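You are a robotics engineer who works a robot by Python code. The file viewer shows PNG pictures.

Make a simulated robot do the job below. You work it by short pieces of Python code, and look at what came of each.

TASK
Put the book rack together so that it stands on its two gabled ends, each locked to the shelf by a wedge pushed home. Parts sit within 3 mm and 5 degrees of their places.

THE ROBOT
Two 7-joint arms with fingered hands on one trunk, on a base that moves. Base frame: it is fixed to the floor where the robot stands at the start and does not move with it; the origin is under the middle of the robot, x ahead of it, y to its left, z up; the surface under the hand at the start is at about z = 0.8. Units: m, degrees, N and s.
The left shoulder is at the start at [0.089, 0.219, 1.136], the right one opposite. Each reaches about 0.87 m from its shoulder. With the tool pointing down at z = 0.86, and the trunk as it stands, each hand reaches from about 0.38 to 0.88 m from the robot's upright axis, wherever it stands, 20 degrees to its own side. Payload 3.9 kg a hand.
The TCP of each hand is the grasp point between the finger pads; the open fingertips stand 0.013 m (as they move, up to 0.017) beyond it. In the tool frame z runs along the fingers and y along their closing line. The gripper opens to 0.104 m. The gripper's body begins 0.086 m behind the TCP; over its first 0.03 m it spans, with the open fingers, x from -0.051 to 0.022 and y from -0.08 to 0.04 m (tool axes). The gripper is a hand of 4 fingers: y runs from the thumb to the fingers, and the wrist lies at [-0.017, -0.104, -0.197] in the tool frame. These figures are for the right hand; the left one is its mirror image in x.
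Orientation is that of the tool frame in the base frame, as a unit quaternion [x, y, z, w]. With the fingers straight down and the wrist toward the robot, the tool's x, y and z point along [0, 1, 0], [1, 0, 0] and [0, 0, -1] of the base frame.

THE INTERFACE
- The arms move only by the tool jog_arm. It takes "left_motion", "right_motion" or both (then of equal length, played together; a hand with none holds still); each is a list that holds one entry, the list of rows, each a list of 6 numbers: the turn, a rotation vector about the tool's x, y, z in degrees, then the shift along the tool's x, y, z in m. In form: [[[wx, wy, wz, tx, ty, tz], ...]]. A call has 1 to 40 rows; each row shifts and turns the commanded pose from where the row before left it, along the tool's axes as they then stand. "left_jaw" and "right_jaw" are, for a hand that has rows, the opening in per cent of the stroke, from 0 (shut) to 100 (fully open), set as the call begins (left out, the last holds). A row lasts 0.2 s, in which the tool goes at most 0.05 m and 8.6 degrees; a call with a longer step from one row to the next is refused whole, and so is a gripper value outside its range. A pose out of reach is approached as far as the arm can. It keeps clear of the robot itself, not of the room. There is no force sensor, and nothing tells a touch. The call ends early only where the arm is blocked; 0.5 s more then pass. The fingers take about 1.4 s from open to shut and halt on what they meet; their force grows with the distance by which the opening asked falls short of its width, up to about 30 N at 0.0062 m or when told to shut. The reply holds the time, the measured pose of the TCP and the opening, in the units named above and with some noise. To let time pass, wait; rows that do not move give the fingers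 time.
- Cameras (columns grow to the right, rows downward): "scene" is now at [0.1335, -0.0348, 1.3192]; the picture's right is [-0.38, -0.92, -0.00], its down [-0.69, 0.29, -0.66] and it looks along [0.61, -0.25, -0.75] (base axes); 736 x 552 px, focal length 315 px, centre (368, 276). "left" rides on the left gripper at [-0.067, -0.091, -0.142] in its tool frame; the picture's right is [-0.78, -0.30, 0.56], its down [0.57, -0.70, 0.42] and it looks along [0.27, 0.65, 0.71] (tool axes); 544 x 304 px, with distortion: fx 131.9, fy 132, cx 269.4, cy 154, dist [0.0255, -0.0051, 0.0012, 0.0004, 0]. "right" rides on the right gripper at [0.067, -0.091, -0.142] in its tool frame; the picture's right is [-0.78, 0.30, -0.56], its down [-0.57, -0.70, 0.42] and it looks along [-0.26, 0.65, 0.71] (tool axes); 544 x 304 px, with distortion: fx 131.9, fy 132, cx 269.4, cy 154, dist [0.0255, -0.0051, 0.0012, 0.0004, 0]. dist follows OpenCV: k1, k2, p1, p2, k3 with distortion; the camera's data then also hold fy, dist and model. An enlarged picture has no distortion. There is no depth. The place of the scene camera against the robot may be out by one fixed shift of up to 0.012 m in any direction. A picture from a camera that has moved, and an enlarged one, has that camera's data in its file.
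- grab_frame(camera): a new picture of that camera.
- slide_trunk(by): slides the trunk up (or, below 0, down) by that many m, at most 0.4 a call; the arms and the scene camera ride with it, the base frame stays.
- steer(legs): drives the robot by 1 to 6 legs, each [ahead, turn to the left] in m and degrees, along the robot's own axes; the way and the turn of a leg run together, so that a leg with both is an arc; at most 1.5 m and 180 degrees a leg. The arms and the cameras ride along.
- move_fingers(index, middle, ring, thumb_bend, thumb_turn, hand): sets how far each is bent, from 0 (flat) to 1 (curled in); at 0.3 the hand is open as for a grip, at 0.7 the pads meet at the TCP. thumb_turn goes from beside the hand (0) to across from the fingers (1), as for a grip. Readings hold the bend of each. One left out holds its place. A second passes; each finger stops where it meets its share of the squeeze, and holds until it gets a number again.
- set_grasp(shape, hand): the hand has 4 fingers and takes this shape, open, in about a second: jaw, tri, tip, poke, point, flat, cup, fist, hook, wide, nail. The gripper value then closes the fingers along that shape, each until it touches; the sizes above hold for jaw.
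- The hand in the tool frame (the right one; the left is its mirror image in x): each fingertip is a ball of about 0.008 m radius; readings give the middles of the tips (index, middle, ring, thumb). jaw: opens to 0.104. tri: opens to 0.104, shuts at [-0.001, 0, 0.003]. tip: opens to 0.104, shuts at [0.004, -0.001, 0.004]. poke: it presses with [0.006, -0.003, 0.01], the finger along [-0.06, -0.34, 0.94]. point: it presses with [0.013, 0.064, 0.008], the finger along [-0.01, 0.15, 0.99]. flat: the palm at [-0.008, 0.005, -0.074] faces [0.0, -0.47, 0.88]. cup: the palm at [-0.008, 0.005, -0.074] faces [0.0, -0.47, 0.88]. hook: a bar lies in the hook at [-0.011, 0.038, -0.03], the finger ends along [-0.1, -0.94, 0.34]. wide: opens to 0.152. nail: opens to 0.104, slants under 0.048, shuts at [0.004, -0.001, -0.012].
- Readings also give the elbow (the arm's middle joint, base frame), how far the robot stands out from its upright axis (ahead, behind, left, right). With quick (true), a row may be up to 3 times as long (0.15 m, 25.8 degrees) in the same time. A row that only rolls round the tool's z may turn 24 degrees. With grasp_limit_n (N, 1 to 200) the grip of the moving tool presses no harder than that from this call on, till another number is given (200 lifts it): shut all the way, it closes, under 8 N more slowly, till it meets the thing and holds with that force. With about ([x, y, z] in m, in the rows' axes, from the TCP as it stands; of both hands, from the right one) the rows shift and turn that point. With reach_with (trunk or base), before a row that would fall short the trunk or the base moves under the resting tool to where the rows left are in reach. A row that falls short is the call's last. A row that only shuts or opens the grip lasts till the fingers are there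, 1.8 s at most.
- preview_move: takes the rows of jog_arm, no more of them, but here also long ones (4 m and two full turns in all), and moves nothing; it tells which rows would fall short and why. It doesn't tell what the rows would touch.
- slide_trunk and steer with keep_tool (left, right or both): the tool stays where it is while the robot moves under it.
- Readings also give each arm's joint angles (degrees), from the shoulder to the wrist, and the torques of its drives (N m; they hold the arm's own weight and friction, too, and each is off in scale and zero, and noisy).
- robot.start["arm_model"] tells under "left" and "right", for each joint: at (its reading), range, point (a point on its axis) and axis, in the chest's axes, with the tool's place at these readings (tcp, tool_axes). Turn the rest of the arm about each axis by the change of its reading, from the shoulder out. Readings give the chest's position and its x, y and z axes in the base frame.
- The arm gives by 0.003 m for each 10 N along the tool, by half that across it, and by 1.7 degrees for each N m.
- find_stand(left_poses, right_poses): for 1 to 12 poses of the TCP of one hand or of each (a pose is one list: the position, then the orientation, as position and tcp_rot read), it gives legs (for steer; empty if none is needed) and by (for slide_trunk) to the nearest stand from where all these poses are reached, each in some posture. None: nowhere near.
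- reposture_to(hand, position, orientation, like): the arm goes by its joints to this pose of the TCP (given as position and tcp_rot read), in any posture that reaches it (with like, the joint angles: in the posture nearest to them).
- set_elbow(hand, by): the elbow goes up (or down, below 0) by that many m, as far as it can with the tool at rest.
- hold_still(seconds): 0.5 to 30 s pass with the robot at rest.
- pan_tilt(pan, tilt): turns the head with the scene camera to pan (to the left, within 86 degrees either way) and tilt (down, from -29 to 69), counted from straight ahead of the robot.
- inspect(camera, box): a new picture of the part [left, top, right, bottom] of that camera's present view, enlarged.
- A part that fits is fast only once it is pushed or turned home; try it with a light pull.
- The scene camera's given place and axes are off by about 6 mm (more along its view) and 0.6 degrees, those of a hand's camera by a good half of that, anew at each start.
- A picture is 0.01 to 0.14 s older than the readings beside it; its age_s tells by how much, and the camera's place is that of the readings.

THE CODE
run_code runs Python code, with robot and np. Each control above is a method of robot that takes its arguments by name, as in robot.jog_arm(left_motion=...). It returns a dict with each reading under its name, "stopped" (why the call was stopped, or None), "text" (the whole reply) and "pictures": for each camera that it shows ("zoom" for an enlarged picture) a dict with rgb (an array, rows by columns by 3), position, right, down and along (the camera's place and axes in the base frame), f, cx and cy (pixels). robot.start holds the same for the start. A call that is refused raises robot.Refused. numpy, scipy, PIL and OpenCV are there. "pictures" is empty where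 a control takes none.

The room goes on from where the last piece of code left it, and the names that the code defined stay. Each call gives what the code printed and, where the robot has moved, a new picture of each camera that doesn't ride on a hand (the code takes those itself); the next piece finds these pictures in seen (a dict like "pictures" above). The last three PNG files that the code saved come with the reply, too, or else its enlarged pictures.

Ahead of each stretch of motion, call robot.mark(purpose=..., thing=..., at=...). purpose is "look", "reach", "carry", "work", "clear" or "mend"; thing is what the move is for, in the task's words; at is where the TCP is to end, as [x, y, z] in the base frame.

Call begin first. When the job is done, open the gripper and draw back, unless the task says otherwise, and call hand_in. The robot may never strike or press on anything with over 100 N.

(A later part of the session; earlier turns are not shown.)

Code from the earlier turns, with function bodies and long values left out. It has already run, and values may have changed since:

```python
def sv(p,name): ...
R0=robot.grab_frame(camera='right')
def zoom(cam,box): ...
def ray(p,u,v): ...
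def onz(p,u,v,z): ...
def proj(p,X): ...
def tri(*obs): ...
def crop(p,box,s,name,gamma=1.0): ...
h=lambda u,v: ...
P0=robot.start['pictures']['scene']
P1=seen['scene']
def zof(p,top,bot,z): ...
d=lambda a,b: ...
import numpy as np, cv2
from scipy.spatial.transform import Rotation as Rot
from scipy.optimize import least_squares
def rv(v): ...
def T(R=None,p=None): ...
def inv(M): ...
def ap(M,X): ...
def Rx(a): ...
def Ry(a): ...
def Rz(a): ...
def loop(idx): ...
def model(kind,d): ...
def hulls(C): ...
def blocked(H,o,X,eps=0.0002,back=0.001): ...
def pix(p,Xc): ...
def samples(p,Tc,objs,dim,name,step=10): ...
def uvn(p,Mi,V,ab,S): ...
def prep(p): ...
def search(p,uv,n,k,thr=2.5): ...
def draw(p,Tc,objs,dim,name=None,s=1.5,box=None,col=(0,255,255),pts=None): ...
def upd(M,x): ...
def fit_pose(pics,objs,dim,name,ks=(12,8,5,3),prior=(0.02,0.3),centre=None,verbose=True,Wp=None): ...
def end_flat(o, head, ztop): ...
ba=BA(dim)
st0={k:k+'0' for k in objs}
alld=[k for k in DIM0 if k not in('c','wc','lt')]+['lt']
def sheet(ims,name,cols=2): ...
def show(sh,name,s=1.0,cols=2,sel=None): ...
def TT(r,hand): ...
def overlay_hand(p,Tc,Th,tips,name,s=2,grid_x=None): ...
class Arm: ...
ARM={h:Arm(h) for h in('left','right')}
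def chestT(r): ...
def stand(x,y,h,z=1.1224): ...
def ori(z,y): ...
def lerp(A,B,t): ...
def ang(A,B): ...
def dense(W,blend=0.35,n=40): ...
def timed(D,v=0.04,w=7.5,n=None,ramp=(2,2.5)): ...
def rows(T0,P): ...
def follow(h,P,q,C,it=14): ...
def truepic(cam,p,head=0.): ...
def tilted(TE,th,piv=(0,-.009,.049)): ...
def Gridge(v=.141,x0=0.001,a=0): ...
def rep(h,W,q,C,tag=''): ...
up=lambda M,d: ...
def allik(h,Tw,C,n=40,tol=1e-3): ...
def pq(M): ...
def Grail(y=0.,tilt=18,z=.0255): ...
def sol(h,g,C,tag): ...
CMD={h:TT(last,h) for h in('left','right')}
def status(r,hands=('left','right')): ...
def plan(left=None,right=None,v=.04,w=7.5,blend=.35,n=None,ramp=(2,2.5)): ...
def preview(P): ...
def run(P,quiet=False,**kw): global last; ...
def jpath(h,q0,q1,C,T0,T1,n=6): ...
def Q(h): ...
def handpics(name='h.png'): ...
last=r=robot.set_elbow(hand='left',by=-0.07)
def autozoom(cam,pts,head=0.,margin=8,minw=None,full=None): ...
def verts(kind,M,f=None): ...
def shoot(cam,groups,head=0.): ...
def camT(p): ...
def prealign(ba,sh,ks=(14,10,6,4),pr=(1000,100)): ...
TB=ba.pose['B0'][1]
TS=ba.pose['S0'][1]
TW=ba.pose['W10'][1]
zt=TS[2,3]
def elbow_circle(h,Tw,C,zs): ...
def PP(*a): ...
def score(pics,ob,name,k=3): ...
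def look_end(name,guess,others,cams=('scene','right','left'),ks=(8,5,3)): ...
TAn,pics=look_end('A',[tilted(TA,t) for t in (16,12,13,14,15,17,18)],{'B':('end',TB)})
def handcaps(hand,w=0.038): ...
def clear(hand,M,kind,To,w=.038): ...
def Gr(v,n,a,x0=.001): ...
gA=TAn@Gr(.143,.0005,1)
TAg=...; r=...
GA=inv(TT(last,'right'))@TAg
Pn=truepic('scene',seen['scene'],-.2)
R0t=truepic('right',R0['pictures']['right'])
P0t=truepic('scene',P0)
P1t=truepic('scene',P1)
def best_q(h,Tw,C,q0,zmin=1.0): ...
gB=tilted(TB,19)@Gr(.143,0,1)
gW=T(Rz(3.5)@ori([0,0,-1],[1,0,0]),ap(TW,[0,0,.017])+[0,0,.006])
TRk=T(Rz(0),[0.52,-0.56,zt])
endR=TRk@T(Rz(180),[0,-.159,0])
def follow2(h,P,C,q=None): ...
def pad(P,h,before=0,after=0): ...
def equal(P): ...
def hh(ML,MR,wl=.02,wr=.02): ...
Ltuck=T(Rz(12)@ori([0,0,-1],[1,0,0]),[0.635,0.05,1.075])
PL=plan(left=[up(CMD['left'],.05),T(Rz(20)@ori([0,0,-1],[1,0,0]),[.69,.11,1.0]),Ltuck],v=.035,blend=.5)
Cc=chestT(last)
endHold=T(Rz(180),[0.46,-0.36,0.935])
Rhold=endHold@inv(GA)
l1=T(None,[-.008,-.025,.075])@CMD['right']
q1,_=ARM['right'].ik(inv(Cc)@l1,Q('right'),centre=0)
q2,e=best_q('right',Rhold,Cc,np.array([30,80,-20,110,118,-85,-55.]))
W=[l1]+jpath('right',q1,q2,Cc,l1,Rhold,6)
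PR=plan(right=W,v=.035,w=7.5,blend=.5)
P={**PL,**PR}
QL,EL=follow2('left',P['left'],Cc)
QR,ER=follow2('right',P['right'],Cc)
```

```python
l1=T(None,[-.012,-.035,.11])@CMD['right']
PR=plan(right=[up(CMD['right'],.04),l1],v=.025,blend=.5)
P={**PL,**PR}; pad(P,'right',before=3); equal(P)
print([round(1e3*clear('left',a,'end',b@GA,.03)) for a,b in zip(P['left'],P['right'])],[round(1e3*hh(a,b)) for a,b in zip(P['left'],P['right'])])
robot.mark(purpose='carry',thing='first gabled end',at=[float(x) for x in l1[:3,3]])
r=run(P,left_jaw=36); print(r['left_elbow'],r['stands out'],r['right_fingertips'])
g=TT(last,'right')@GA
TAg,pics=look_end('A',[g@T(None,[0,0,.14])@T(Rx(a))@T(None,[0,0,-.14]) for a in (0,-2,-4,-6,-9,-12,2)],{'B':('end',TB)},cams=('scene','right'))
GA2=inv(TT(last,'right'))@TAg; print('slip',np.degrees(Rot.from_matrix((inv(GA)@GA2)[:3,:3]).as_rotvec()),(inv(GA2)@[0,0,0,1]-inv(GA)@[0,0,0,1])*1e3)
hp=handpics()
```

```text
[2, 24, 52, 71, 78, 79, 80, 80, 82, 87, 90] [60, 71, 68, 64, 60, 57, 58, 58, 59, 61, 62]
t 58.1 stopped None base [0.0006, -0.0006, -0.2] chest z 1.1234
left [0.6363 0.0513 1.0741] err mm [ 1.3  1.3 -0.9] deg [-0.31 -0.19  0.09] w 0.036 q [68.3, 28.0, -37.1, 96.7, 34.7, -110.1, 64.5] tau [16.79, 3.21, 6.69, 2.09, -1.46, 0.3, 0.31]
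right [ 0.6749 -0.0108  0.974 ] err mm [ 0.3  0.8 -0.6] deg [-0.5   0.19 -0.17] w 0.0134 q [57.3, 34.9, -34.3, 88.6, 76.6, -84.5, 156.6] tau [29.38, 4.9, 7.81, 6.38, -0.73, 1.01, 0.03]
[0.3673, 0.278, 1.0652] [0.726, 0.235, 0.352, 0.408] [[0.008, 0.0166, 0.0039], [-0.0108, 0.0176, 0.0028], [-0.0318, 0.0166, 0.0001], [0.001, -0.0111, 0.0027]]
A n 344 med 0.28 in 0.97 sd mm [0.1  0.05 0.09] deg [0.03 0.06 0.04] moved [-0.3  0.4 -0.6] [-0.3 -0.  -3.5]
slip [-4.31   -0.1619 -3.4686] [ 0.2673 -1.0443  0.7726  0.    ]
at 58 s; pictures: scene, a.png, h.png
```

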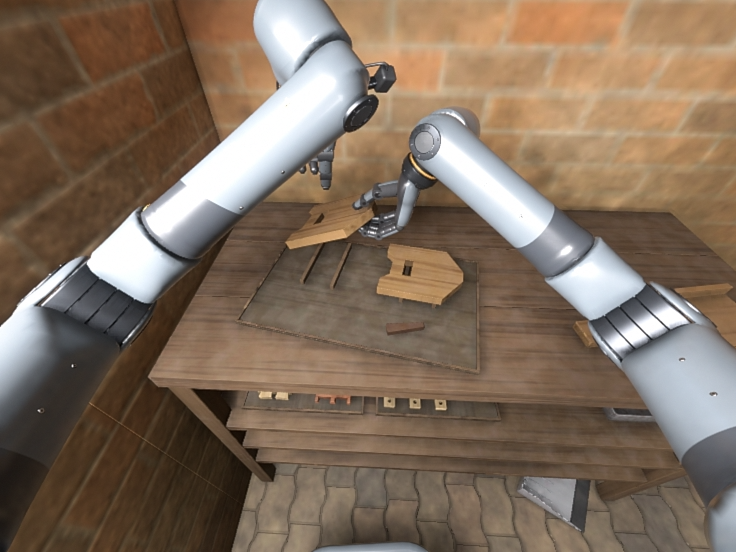

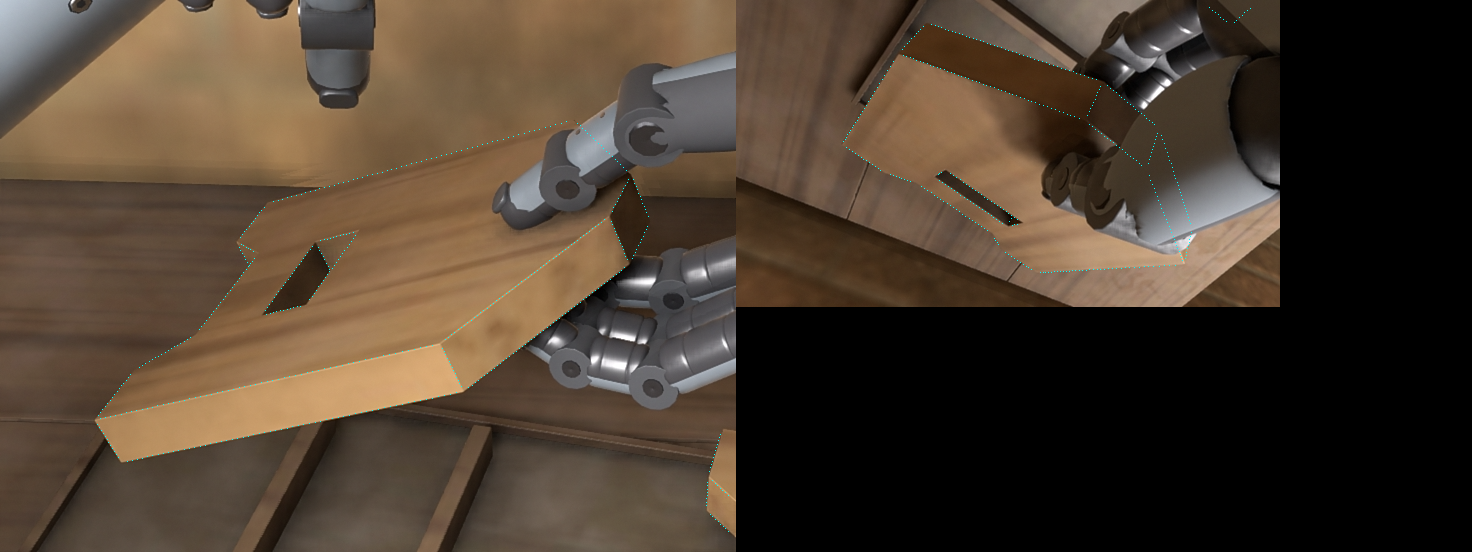

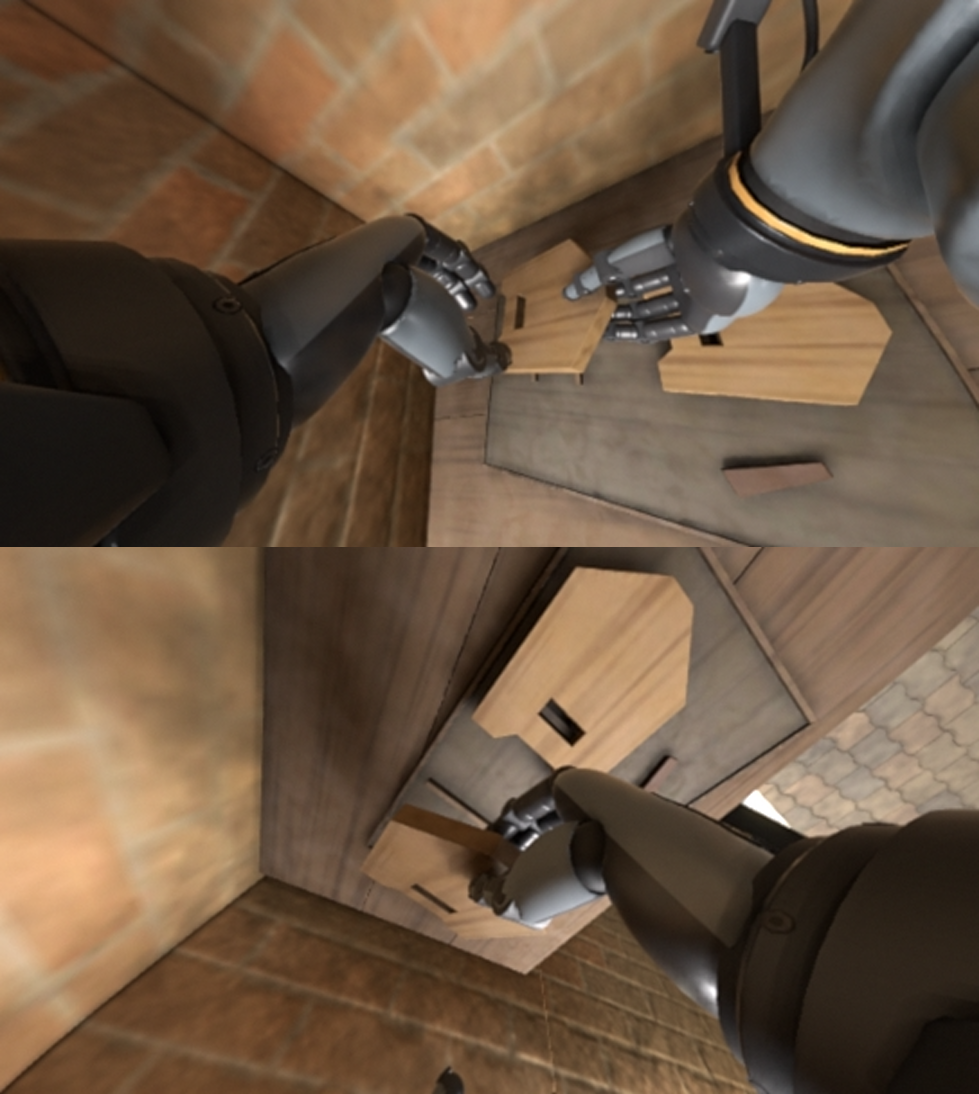

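```python
sv(zoom('scene',[200,375,440,555-3]),'a.png'); sv(zoom('scene',[400,375,640,552]),'b.png'); sv(zoom('scene',[430,190,670,370]),'c.png')
```

```text
at 58 s; pictures: a.png, b.png, c.png
```

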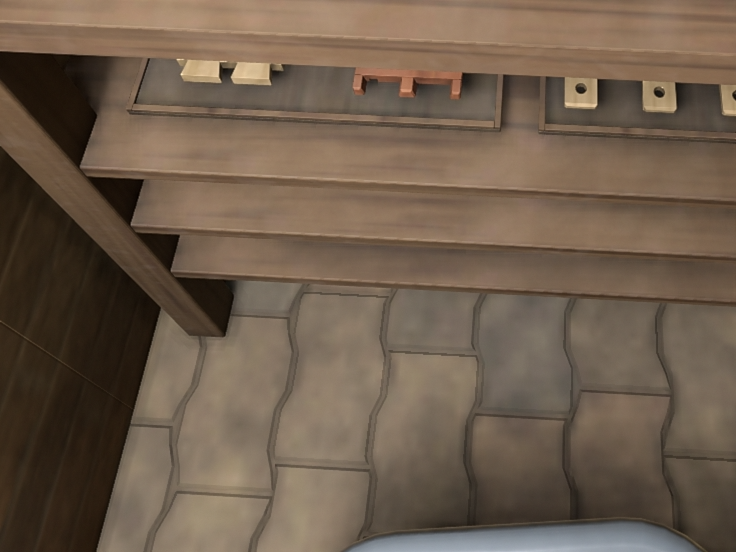

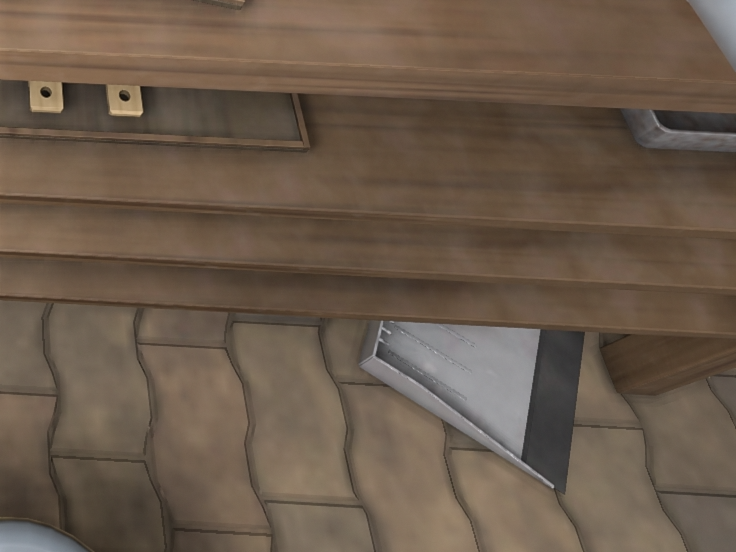

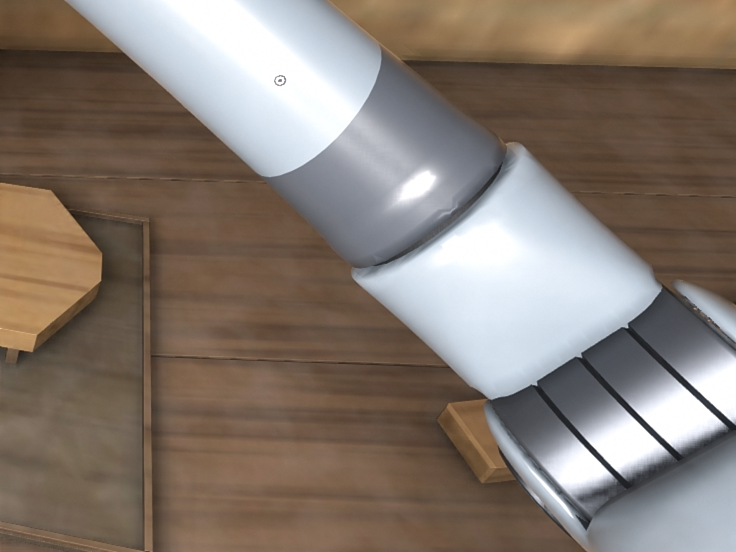

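```python
d_=ray(R0t,530,52); 
for t in np.linspace(.3,.7,400):
    X=R0t['position']+t*d_
    if X[1]<-0.745+0.097*(0.89-X[0]): print('wall shelf bracket front',X); break
GA=GA2; Cc=chestT(last)
endHold=T(Rz(180),[0.47,-0.41,0.905]); Rhold=endHold@inv(GA)
q2,e=best_q('right',Rhold,Cc,np.array([30,80,-20,110,118,-85,-55.])); print(q2,e)
W=jpath('right',Q('right'),q2,Cc,CMD['right'],Rhold,6)
W=[up(w,.022*np.sin(np.pi*(i+1)/6)) for i,w in enumerate(W)]
P=plan(right=W,v=.035,w=7.8,blend=.5)
print([round(verts('end',p@GA)[:,2].min(),3) for p in P['right']][::2],[round(1e3*clear('left',CMD['left'],'end',b@GA,.036)) for b in P['right']][::2])
pv=preview(P)
if 'every row is in reach' in pv:
    robot.mark(purpose='carry',thing='first gabled end',at=[float(x) for x in Rhold[:3,3]])
    r=run(P); print(r['right_elbow'],r['stands out'],r['right_fingertips'])
    g=TT(last,'right')@GA
    TAg,pics=look_end('A',[g@T(None,[0,0,.14])@T(Rx(a)@Rz(b))@T(None,[0,0,-.14]) for a in (0,2,4) for b in(0,2,4)],{},cams=('scene','right'))
    GA2=inv(TT(last,'right'))@TAg; print('slip',np.degrees(Rot.from_matrix((inv(GA)@GA2)[:3,:3]).as_rotvec()),(inv(GA2)@[0,0,0,1]-inv(GA)@[0,0,0,1])*1e3)
    hp=handpics()
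```

```text
wall shelf bracket front [ 0.7217 -0.7289  1.4321]
[ 50.3709  99.5047 -34.6048  93.0075 137.1235 -96.0926 -75.7691] 0.03056244205146812
[np.float64(0.906), np.float64(0.905), np.float64(0.897), np.float64(0.889), np.float64(0.883), np.float64(0.877), np.float64(0.872), np.float64(0.868), np.float64(0.866), np.float64(0.866), np.float64(0.869), np.float64(0.877), np.float64(0.89), np.float64(0.903)] [87, 106, 111, 98, 95, 126, 144, 186, 196, 170, 210, 280, 324, 338]
{'right': 28} every row is in reach
right fingertips at the last pose, as now bent (base frame): [[0.461, -0.394, 1.046], [0.48, -0.393, 1.047], [0.5, -0.392, 1.05], [0.47, -0.421, 1.049]]
t 64.1 stopped None base [0.0006, -0.0006, -0.2] chest z 1.1242
right [ 0.4691 -0.4109  1.0525] err mm [-1.5  0.6  4.2] deg [-0.3   0.06  0.06] w 0.0128 q [32.0, 87.2, -5.2, 93.3, 126.0, -105.2, -67.5] tau [18.62, 14.44, 7.73, 0.45, 0.04, 0.29, 0.22]
[0.1583, -0.5047, 1.1391] [0.698, 0.235, 0.353, 0.564] [[0.008, 0.0166, 0.0039], [-0.0108, 0.0176, 0.0028], [-0.0318, 0.0166, 0.0001], [0.0002, -0.0104, 0.0018]]
A n 338 med 0.39 in 0.93 sd mm [0.06 0.06 0.06] deg [0.05 0.07 0.06] moved [-0.4  0.  -1.1] [-0.   1.6  1.6]
slip [1.9963 1.5527 1.6376] [-1.775   0.1188  1.0602  0.    ]
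at 64 s; pictures: scene, a.png, h.png
```

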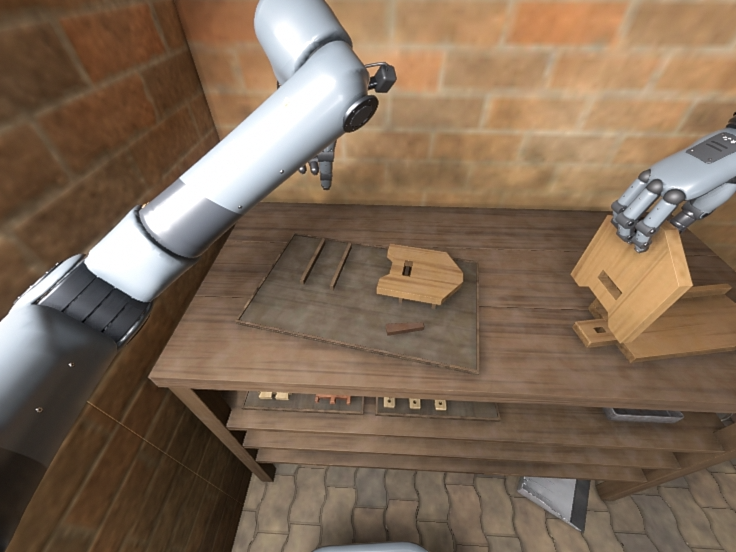

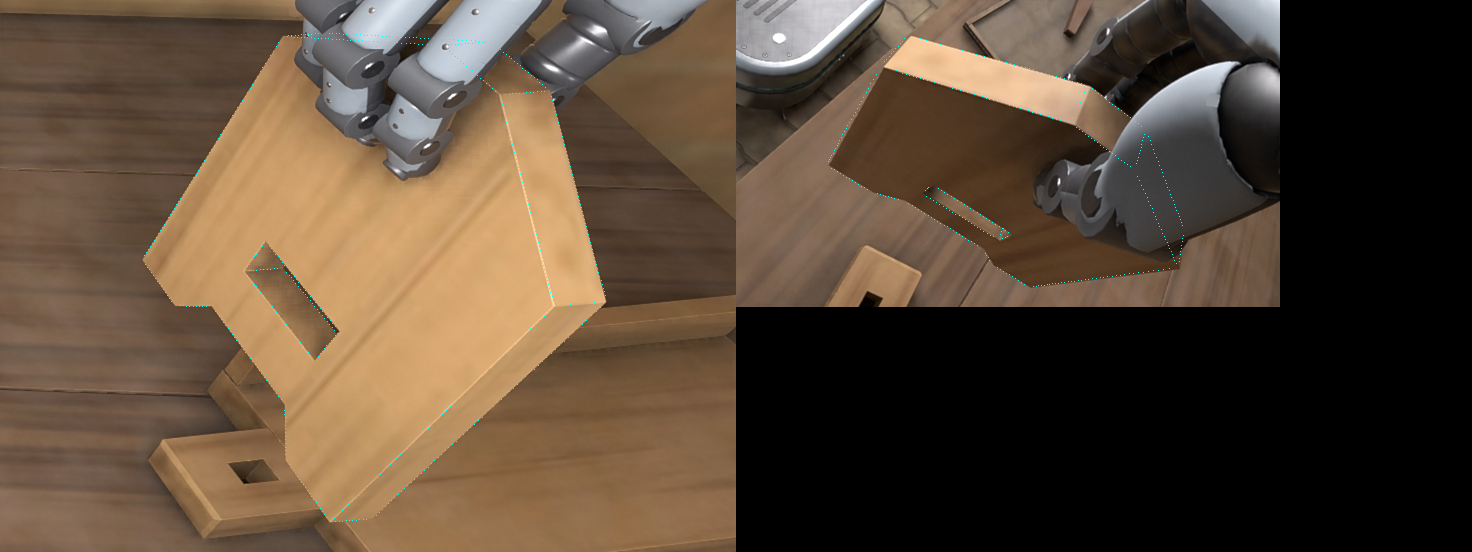

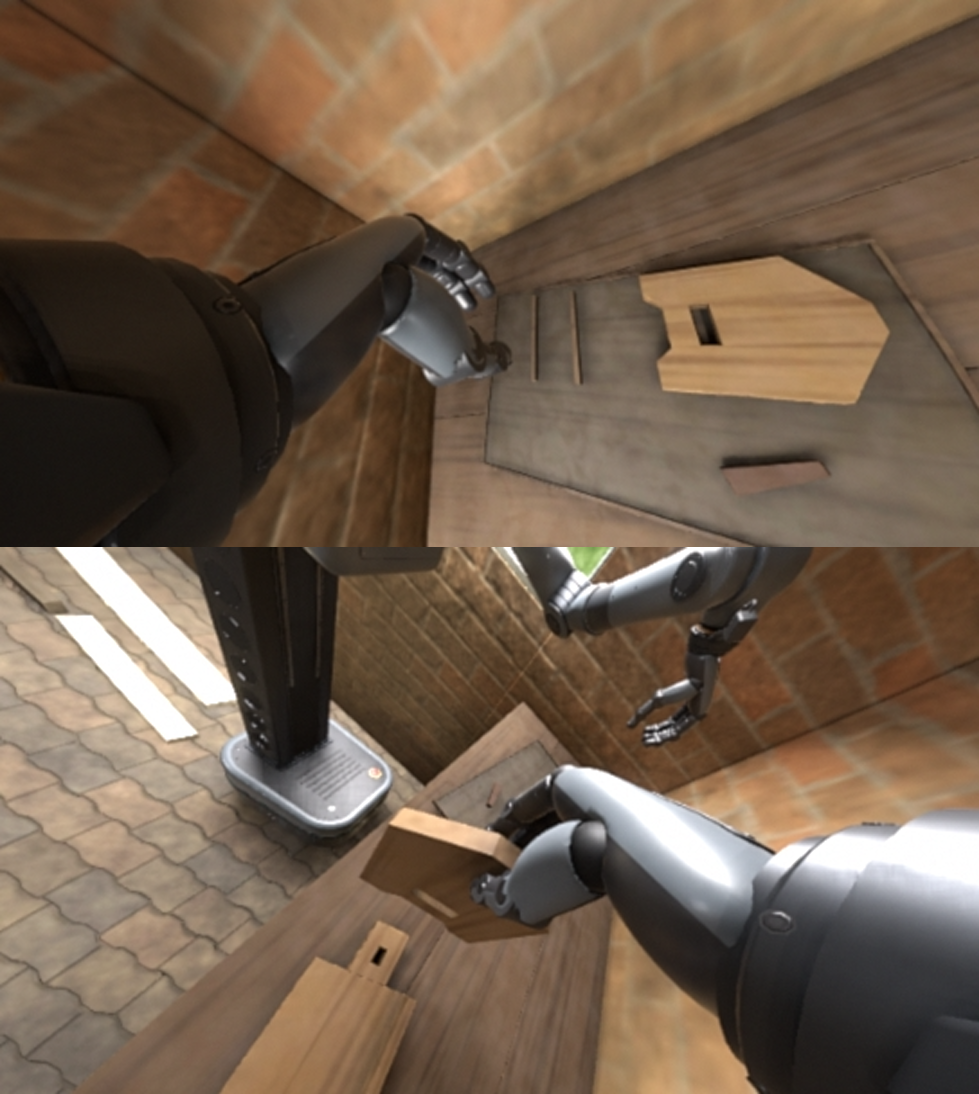

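```python
GA=GA2; hd=last['robot x, y, heading'][2]
ba.pose['A1']=('end',TAg); st1=dict(st0,A='A1')
gS=[verts('shelf',TS,lambda V:V[:,1]>0),verts('end',TB),verts('wedge',TW),verts('end',TAg)]
s1=ba.add('right',shoot('right',[gS[0],gS[3],gS[2]]),st1,hd); s2=ba.add('left',shoot('left',gS[1:3]),st1,hd); s3=ba.add('scene',shoot('scene',gS[1:]),st1,hd)
for s_ in(s1,s2,s3): prealign(ba,s_,(8,5,4))
ba.match(3,[s1,s2,s3]); ba.solve(fs=3,dims=alld,verbose=False); ba.solve(fs=.8,dims=alld,verbose=False); ba.match(3); ba.solve(fs=.8,dims=alld)
print([np.round(np.r_[sh['dx'][:3]*1e3,np.degrees(sh['dx'][3:])],2) for sh in ba.shots])
z=zoom('right',[0,0,300,168]); crop(z,[0,0,544,z['rgb'].shape[0]],2,'a.png'); z=zoom('right',[0,140,300,304]); crop(z,[0,0,544,z['rgb'].shape[0]],2,'b.png')
```

```text
right [-1.4  0.1 -0.6] [0.21 0.09 0.07] 0.38619894540395494
left [-0.1 -2.6  0.8] [-0.18 -0.04  0.41] 0.34113273561282276
scene [ 0.1 -0.4 -0.4] [-0.04 -0.04  0.01] 0.22187157116308726
med [0.12, 0.15, 0.14, 0.12, 0.24, 0.23, 0.23, 0.29, 0.27, 0.29, 0.18, 0.18, 0.19, 0.29, 0.22, 0.09, 0.17, 0.16, 0.2, 0.15, 0.43, 0.09, 0.27, 0.1, 0.13, 0.11, 0.13, 0.13, 0.15, 0.22, 0.06, 0.19, 0.18, 0.18, 0.52, 0.11, 0.33, 0.91, 0.16, 0.17, 0.09, 0.15, 0.1, 0.15, 0.45, 0.12, 0.13, 0.11, 0.21, 0.33] cost 360.4 4876
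scene [-1.37  0.9   4.03 -0.16 -0.19 -0.3 ] +- [0.45 1.61 1.48 0.04 0.05 0.05]
left [ 0.24  2.3  -2.85 -0.22  0.03 -0.01] +- [0.51 0.74 0.72 0.09 0.07 0.08]
right [-2.09 -2.08  3.91 -0.04 -0.03 -0.1 ] +- [0.29 0.34 0.66 0.05 0.04 0.06]
shift [-2.2  2.5  4.7] {'W': 74.96, 'fi': 44.32, 'aw': 27.94, 'ah': 18.02, 'hs': 135.05, 'H': 174.97, 'rw': 14.03, 'T': 17.54, 'mw': 25.21, 'm0': 44.85, 'm1': 63.5, 'Ws': 65.23, 'L': 150.01, 'Ts': 17.07, 'wt': 25.07, 'h0': 16.02, 'h1': 35.52, 'hw': 6.51, 'tr': 11.85, 'hr': 21.13, 'ri': 1.68, 'Lw': 75.51, 'wh': 10.31, 'wp': 5.49, 'tw': 5.7, 'sk': -0.0, 'lt': 62.18}
A0 [0.7238 0.1535 0.8319] [0.5 0.7 0.5]
A1 [ 0.4711 -0.4138  0.9072] [0.3 0.4 0.6]
B0 [ 0.6614 -0.0617  0.8319] [0.3 0.7 0.4]
S0 [ 0.4924 -0.6445  0.8019] [0.5 0.3 0.7]
W10 [ 0.5077 -0.1304  0.8128] [0.7 0.3 0.4]
[array([ 0.05, -0.03,  0.07,  0.  ,  0.01,  0.  ]), array([ 0.01,  0.  , -0.  ,  0.01,  0.01, -0.02]), array([-0.04, -0.06, -0.15, -0.01,  0.02, -0.04]), array([ 0.05,  0.08, -0.01, -0.01,  0.01, -0.02]), array([-0.01,  0.03, -0.05, -0.  , -0.01,  0.  ]), array([ 0.19,  0.03, -0.06, -0.01,  0.04,  0.  ]), array([-0.09, -0.04,  0.02, -0.  , -0.02,  0.01]), array([ 0.02, -0.06,  0.01,  0.01,  0.01,  0.  ]), array([-0.14,  0.06,  0.2 ,  0.01, -0.06,  0.04]), array([-0.05,  0.  , -0.01, -0.01, -0.01,  0.01])]
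at 64 s; pictures: a.png, b.png
```

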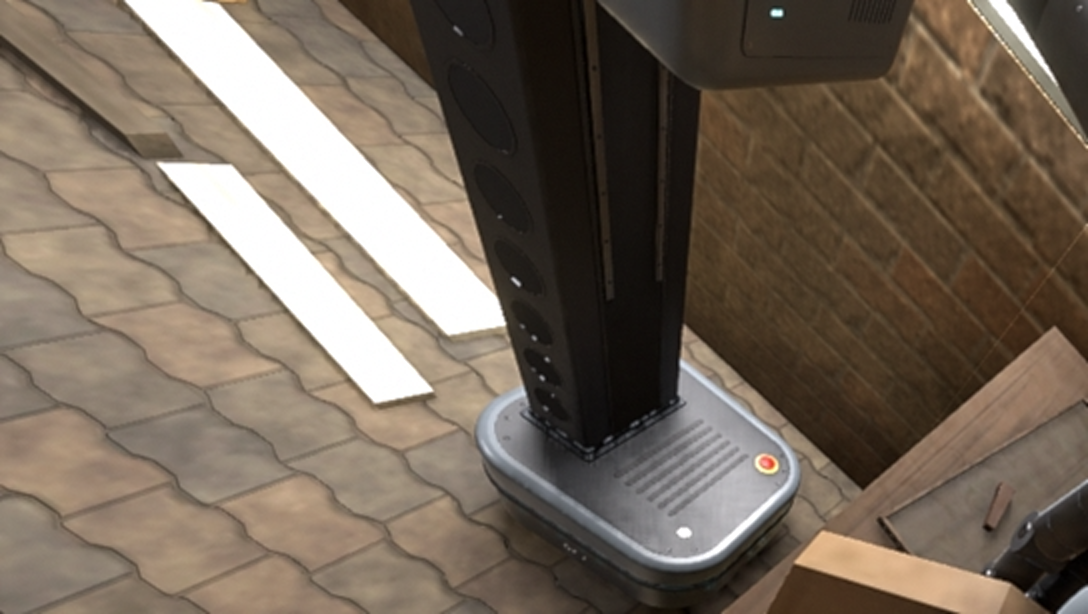

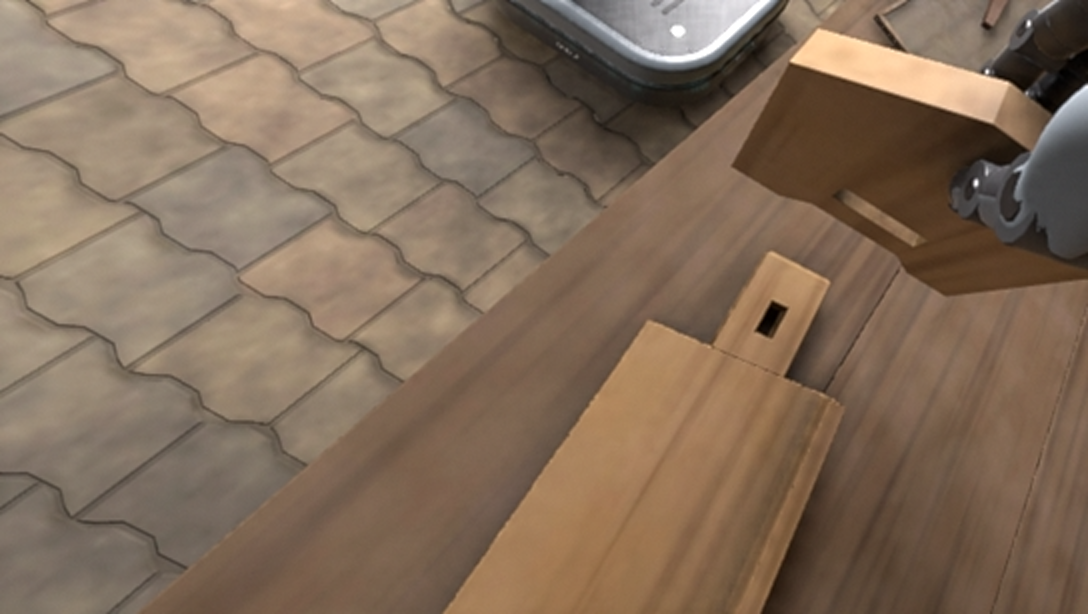

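```python
TB=ba.pose['B0'][1]; TS=ba.pose['S0'][1]; TW=ba.pose['W10'][1]; zt=TS[2,3]; GA=inv(TT(last,'right'))@ba.pose['A1'][1]
robot.mark(purpose='carry',thing='first gabled end',at=[0.50,-0.84,1.05])
last=r=robot.steer(legs=[[0,-86],[0.43,0],[0,86]])
for h_ in CMD: CMD[h_]=TT(r,h_)
status(r); print(r['stands out'],r['chest position'],r['right_fingertips'])
hp=handpics()
```

```text
t 74.2 stopped None base [0.0255, -0.4218, 1.2] chest z 1.1239
left [ 0.6603 -0.3592  1.0744] err mm [0. 0. 0.] deg [0. 0. 0.] w 0.036 q [68.7, 28.4, -37.6, 96.6, 35.5, -109.9, 64.9] tau [17.26, 3.1, 6.63, 1.98, -1.41, 0.26, 0.24]
right [ 0.5042 -0.8233  1.0504] err mm [0. 0. 0.] deg [0. 0. 0.] w 0.0127 q [31.8, 87.2, -5.0, 93.3, 126.0, -105.3, -67.4] tau [17.87, 14.89, 7.99, 0.52, 0.26, 0.35, 0.14]
[0.698, 0.244, 0.352, 0.565] [0.0258, -0.4233, 1.1239] [[0.008, 0.0166, 0.0039], [-0.0108, 0.0176, 0.0028], [-0.0318, 0.0166, 0.0001], [0.0008, -0.0109, 0.0027]]
at 74 s; pictures: scene, h.png
```

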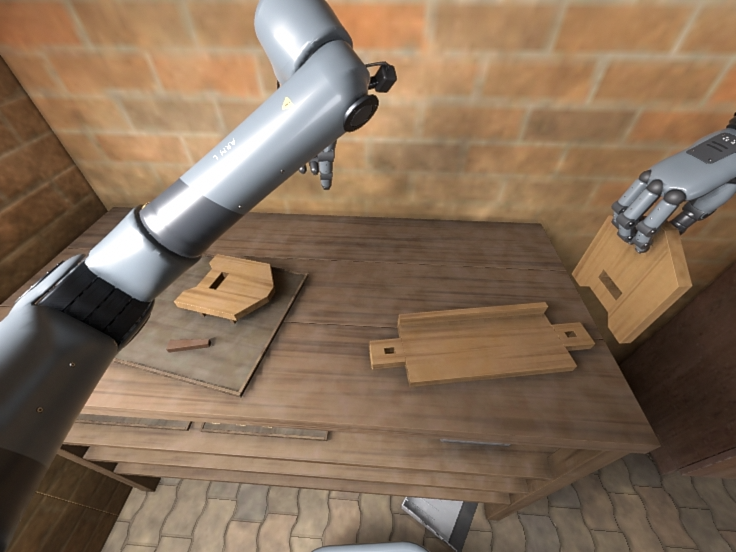

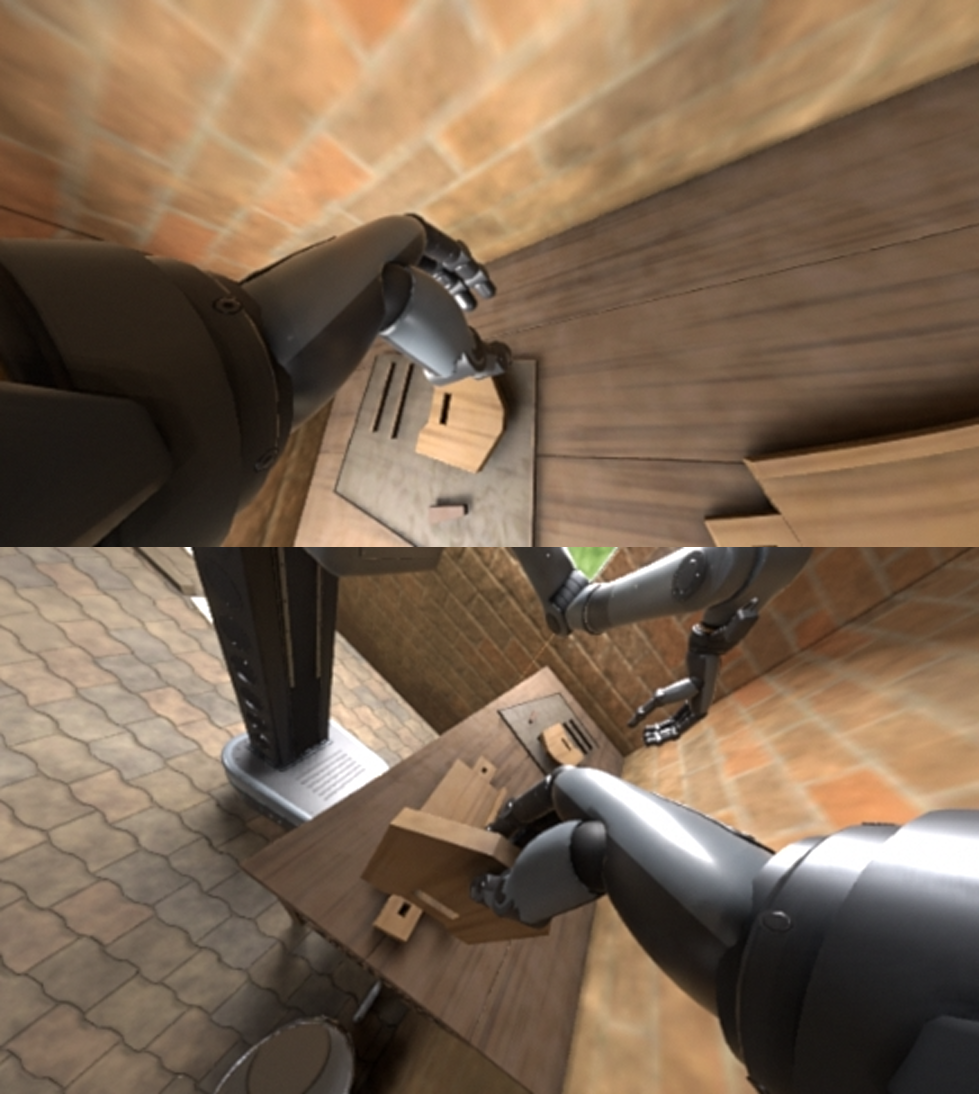

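```python
def HD(): return last['robot x, y, heading'][2]
def shootg(cam,groups): return shoot(cam,groups,HD())
gSh=lambda M:[verts('shelf',M,lambda V:V[:,1]>.1),verts('shelf',M,lambda V:V[:,1]<-.1)]
pics=PP(('scene',shootg('scene',gSh(TS)+[verts('end',TB),verts('wedge',TW)])),('left',shootg('left',[gSh(TS)[0],verts('end',TB),verts('wedge',TW)])))
ob={'S':('shelf',TS),'B':('end',TB),'W1':('wedge',TW)}
new={n:fit_pose(pics,ob,ba.dim,n,ks=(12,8,5,3)) for n in ob}
for n in ob: print(n,(new[n][:3,3]-ob[n][1][:3,3])*1e3,np.degrees(Rot.from_matrix(new[n][:3,:3]@ob[n][1][:3,:3].T).as_rotvec()))
ob2={n:(ob[n][0],new[n]) for n in ob}
sheet([draw(p,Tc,ob2,ba.dim,None,1) for p,Tc in pics[:4]],'a.png')
z=zoom('left',[390,190,544,290]); crop(z,[0,0,544,z['rgb'].shape[0]],2,'b.png',.6)
z=zoom('right',[190,100,320,240]); crop(z,[0,0,544,z['rgb'].shape[0]],2,'c.png',.6)
```

```text
S n 619 med 0.4 in 0.97 sd mm [0.04 0.04 0.07] deg [0.02 0.06 0.01] moved [ 0.1 -0.2 -0.3] [-0.1 -0.2 -0.1]
B n 510 med 0.17 in 0.93 sd mm [0.05 0.08 0.07] deg [0.04 0.04 0.05] moved [ 0.1 -0.3 -0.3] [0.  0.  0.1]
W1 n 115 med 0.13 in 0.97 sd mm [0.13 0.09 0.14] deg [0.17 0.23 0.45] moved [-0.5  0.2  0.4] [ 0.1  0.1 -0.1]
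S [ 0.1942 -0.2255 -0.3632] [-0.1341 -0.1895 -0.0869]
B [ 0.1114  0.3024 -0.2933] [ 0.0137 -0.0629  0.0275]
W1 [ 0.2647  0.4307 -0.5845] [ 0.1097 -0.0635  0.0693]
at 74 s; pictures: a.png, b.png, c.png
```

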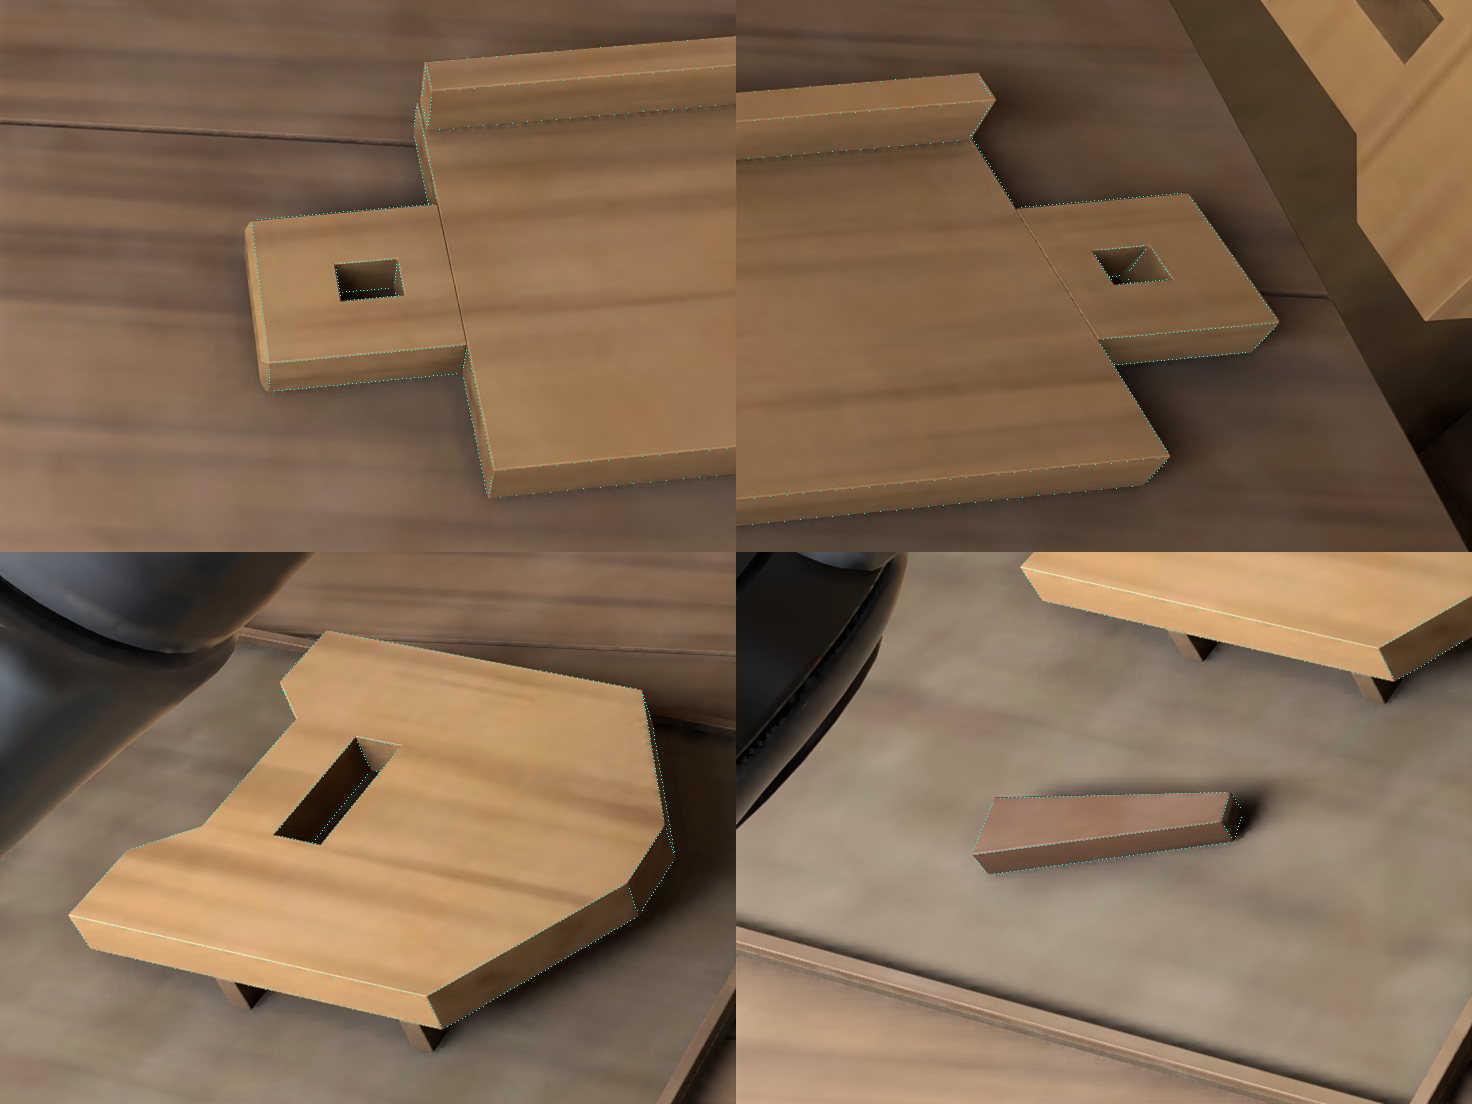

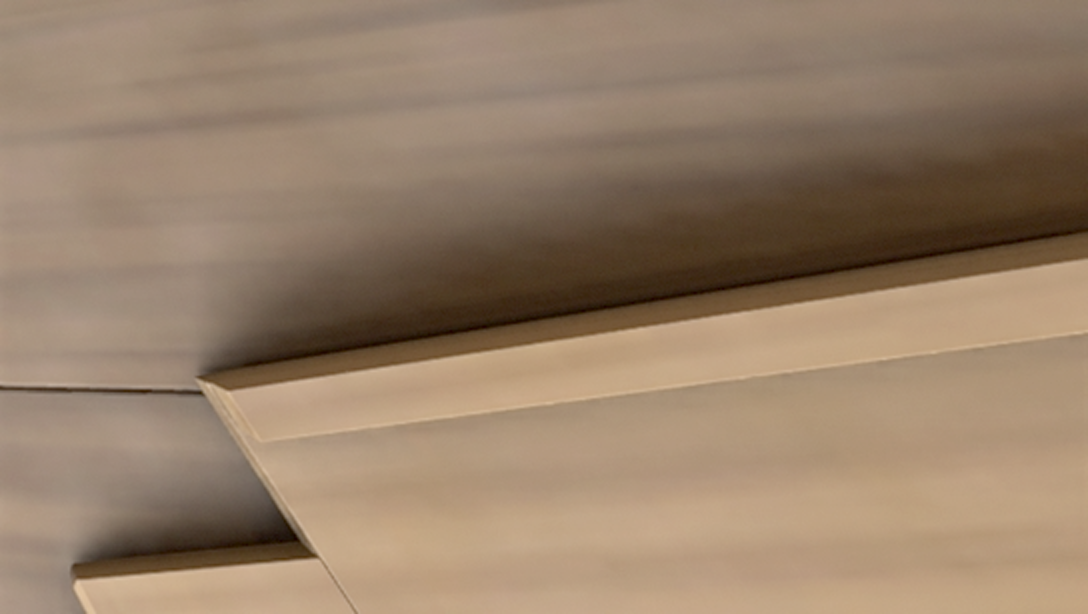

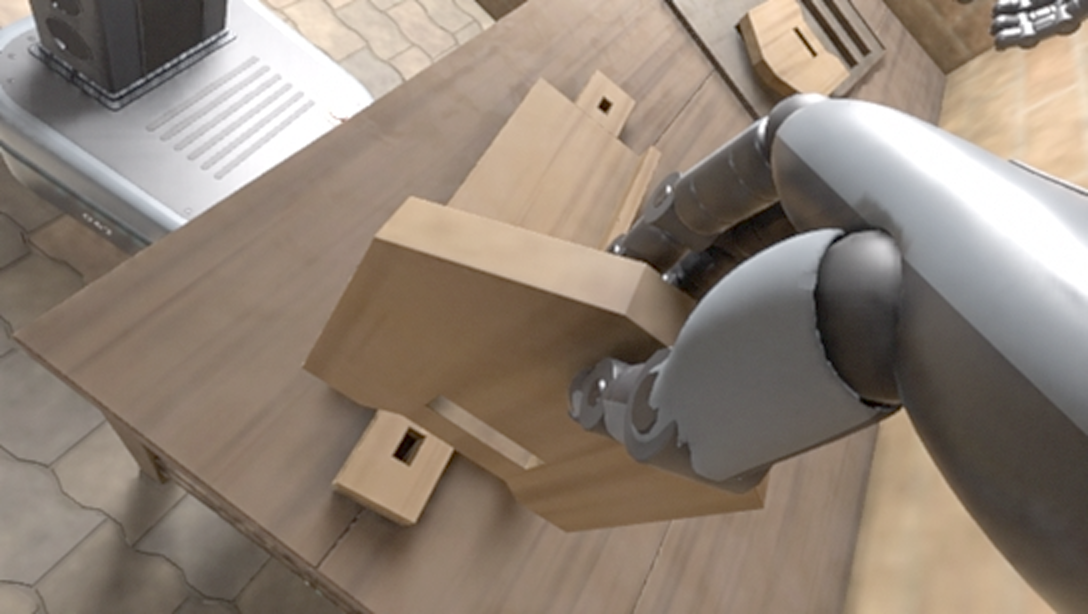

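```python
gS_=TS@T(ori([0,0,-1],[1,0,0])@Rx(20),[.0602,0,.0293])
Cc=chestT(last)
back=lambda M,d:M@T(None,[0,0,-d])
P=plan(left=[up(back(gS_,.02),.07),up(back(gS_,.005),.02),gS_],v=.04,blend=.6,ramp=(2,4))
QL,EL=follow2('left',P['left'],Cc); print(np.round(QL[-1]),EL[-1])
EA=CMD['right']@GA
print([round(1e3*clear('left',a,'end',EA,.036)) for a in P['left']],[round(1e3*hh(a,CMD['right'])) for a in P['left']],[round(1e3*clear('left',a,'shelf',TS,.036)) for a in P['left']])
pv=preview(P)
if 'every row is in reach' in pv:
    robot.mark(purpose='reach',thing='shelf',at=[float(x) for x in gS_[:3,3]])
    r=run(P); print('tips in shelf frame',ap(inv(TS)@TT(r,'left'),r['left_fingertips'])*1e3,r['left_elbow'])
    hp=handpics()
```

```text
[ 65. -13. -54.  59.  31. -94.  74.] [ 0.3356 -0.3313  1.0052  0.    ]
[320, 299, 270, 241, 212, 183, 155, 125, 96, 76, 74, 75, 75, 75] [308, 283, 251, 218, 186, 155, 124, 91, 58, 36, 43, 58, 67, 70] [202, 176, 140, 105, 70, 65, 73, 89, 74, 46, 13, 9, 7, 7]
{'left': 14} every row is in reach
left fingertips at the last pose, as now bent (base frame): [[0.576, -0.647, 0.819], [0.574, -0.627, 0.819], [0.575, -0.606, 0.822], [0.526, -0.642, 0.838]]
t 77.9 stopped None base [0.0255, -0.4218, 1.1] chest z 1.1245
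left [ 0.5525 -0.6394  0.8301] err mm [ 0.1  0.4 -1.1] deg [-0.03  0.08  0.04] w 0.036 q [83.4, -1.2, -78.7, 65.0, 63.9, -81.2, 87.7] tau [15.52, 3.28, 6.89, 0.13, -1.41, -0.04, 0.19]
tips in shelf frame [[83.063  -8.4562 15.2038]
 [83.5526 11.2441 15.1188]
 [85.5013 32.1472 19.6104]
 [33.8765  1.215  34.4526]] [0.3761, -0.3053, 1.0847]
at 78 s; pictures: scene, h.png
```

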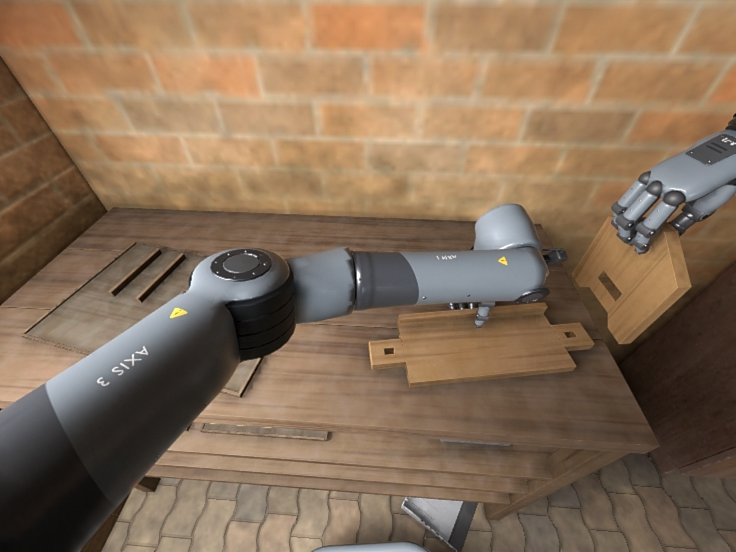

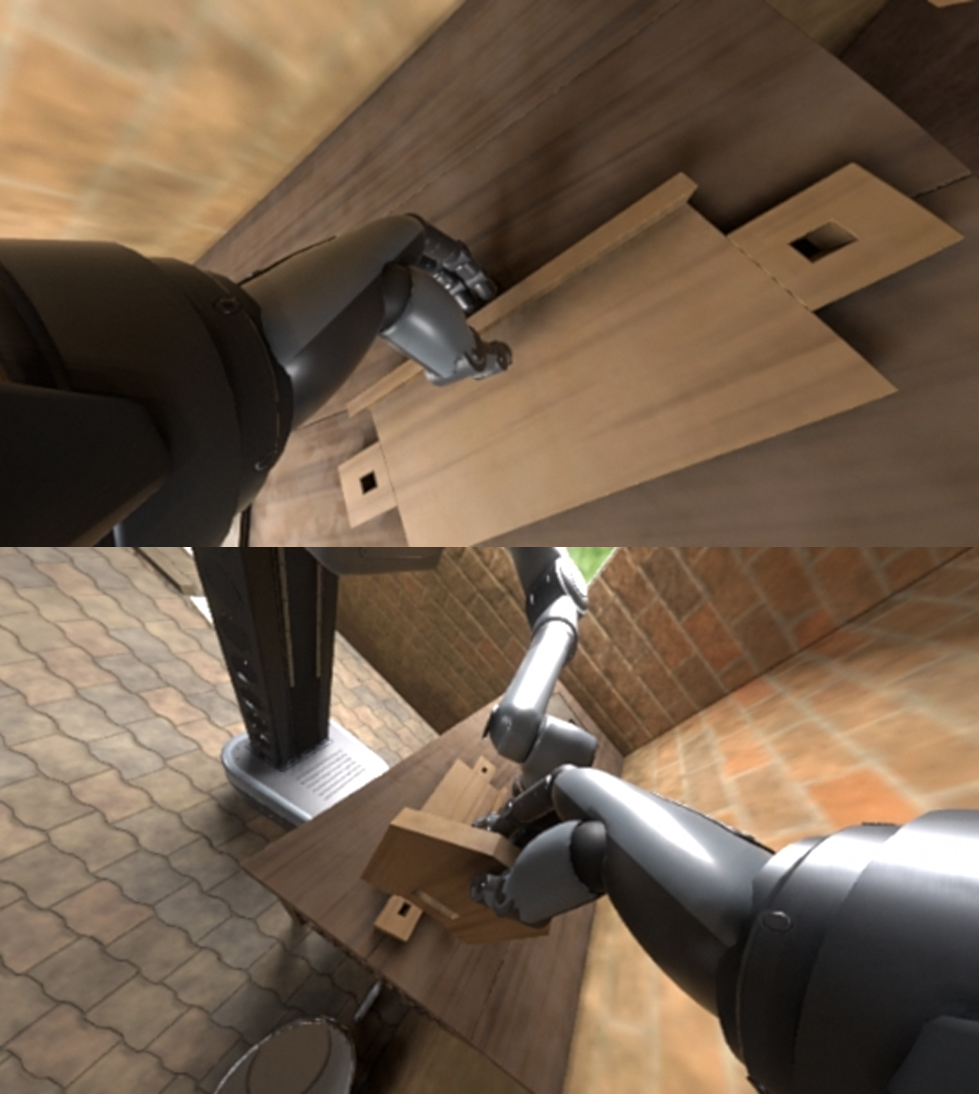

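```python
s4=ba.add('left',shootg('left',gSh(TS)),{'S':'S0'},HD()); prealign(ba,s4,(6,4))
TRk=T(Rz(2),[0.52,-0.56,zt]); endR=TRk@T(Rz(180),[0,-.159,0]); endL=TRk@T(None,[0,.159,0])
shelfUp=TRk@T(None,[0,0,.0456])
for tl in (0,8):
    g=T(None,gS_[:3,3])@T(TS[:3,:3]@Rx(-tl)@TS[:3,:3].T)@T(None,-gS_[:3,3])@gS_
    GS=inv(g)@TS
    ML=shelfUp@inv(GS); MR=endR@inv(GA)
    print(tl,'hh',hh(ML,MR),'Lhand-end',clear('left',ML,'end',endR,.012),ap(inv(TS)@g,[[-.067,-.091,-.142],[.031,.01,0]]))
    preview({'left':[shelfUp@T(None,[0,.08,0])@inv(GS),shelfUp@T(None,[0,.08,0])@inv(GS),ML],'right':[CMD['right'],MR,MR]})
```

```text
left [ 0.1 -1.1  1.6] [-0.3   0.27  0.13] 0.46094746137495085
0 hh 0.024987542839262713 Lhand-end 0.05523046777701636 [[ 0.0233 -0.067   0.1939]
 [ 0.0696  0.031   0.0259]]
{'left': 3, 'right': 3} every row is in reach
left fingertips at the last pose, as now bent (base frame): [[0.603, -0.566, 0.864], [0.602, -0.546, 0.864], [0.604, -0.525, 0.868], [0.553, -0.559, 0.884]]
right fingertips at the last pose, as now bent (base frame): [[0.516, -0.705, 0.944], [0.535, -0.703, 0.945], [0.555, -0.703, 0.947], [0.525, -0.732, 0.946]]
8 hh 0.049470770254074495 Lhand-end 0.07878485843937555 [[ 0.0233 -0.0434  0.2016]
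 [ 0.0696  0.0302  0.0216]]
{'left': 3, 'right': 3} every row is in reach
left fingertips at the last pose, as now bent (base frame): [[0.603, -0.567, 0.866], [0.603, -0.548, 0.863], [0.604, -0.526, 0.863], [0.553, -0.558, 0.883]]
right fingertips at the last pose, as now bent (base frame): [[0.516, -0.705, 0.944], [0.535, -0.703, 0.945], [0.555, -0.703, 0.947], [0.525, -0.732, 0.946]]
at 78 s; pictures: scene, 163_zoom.png, 164_zoom.png
```

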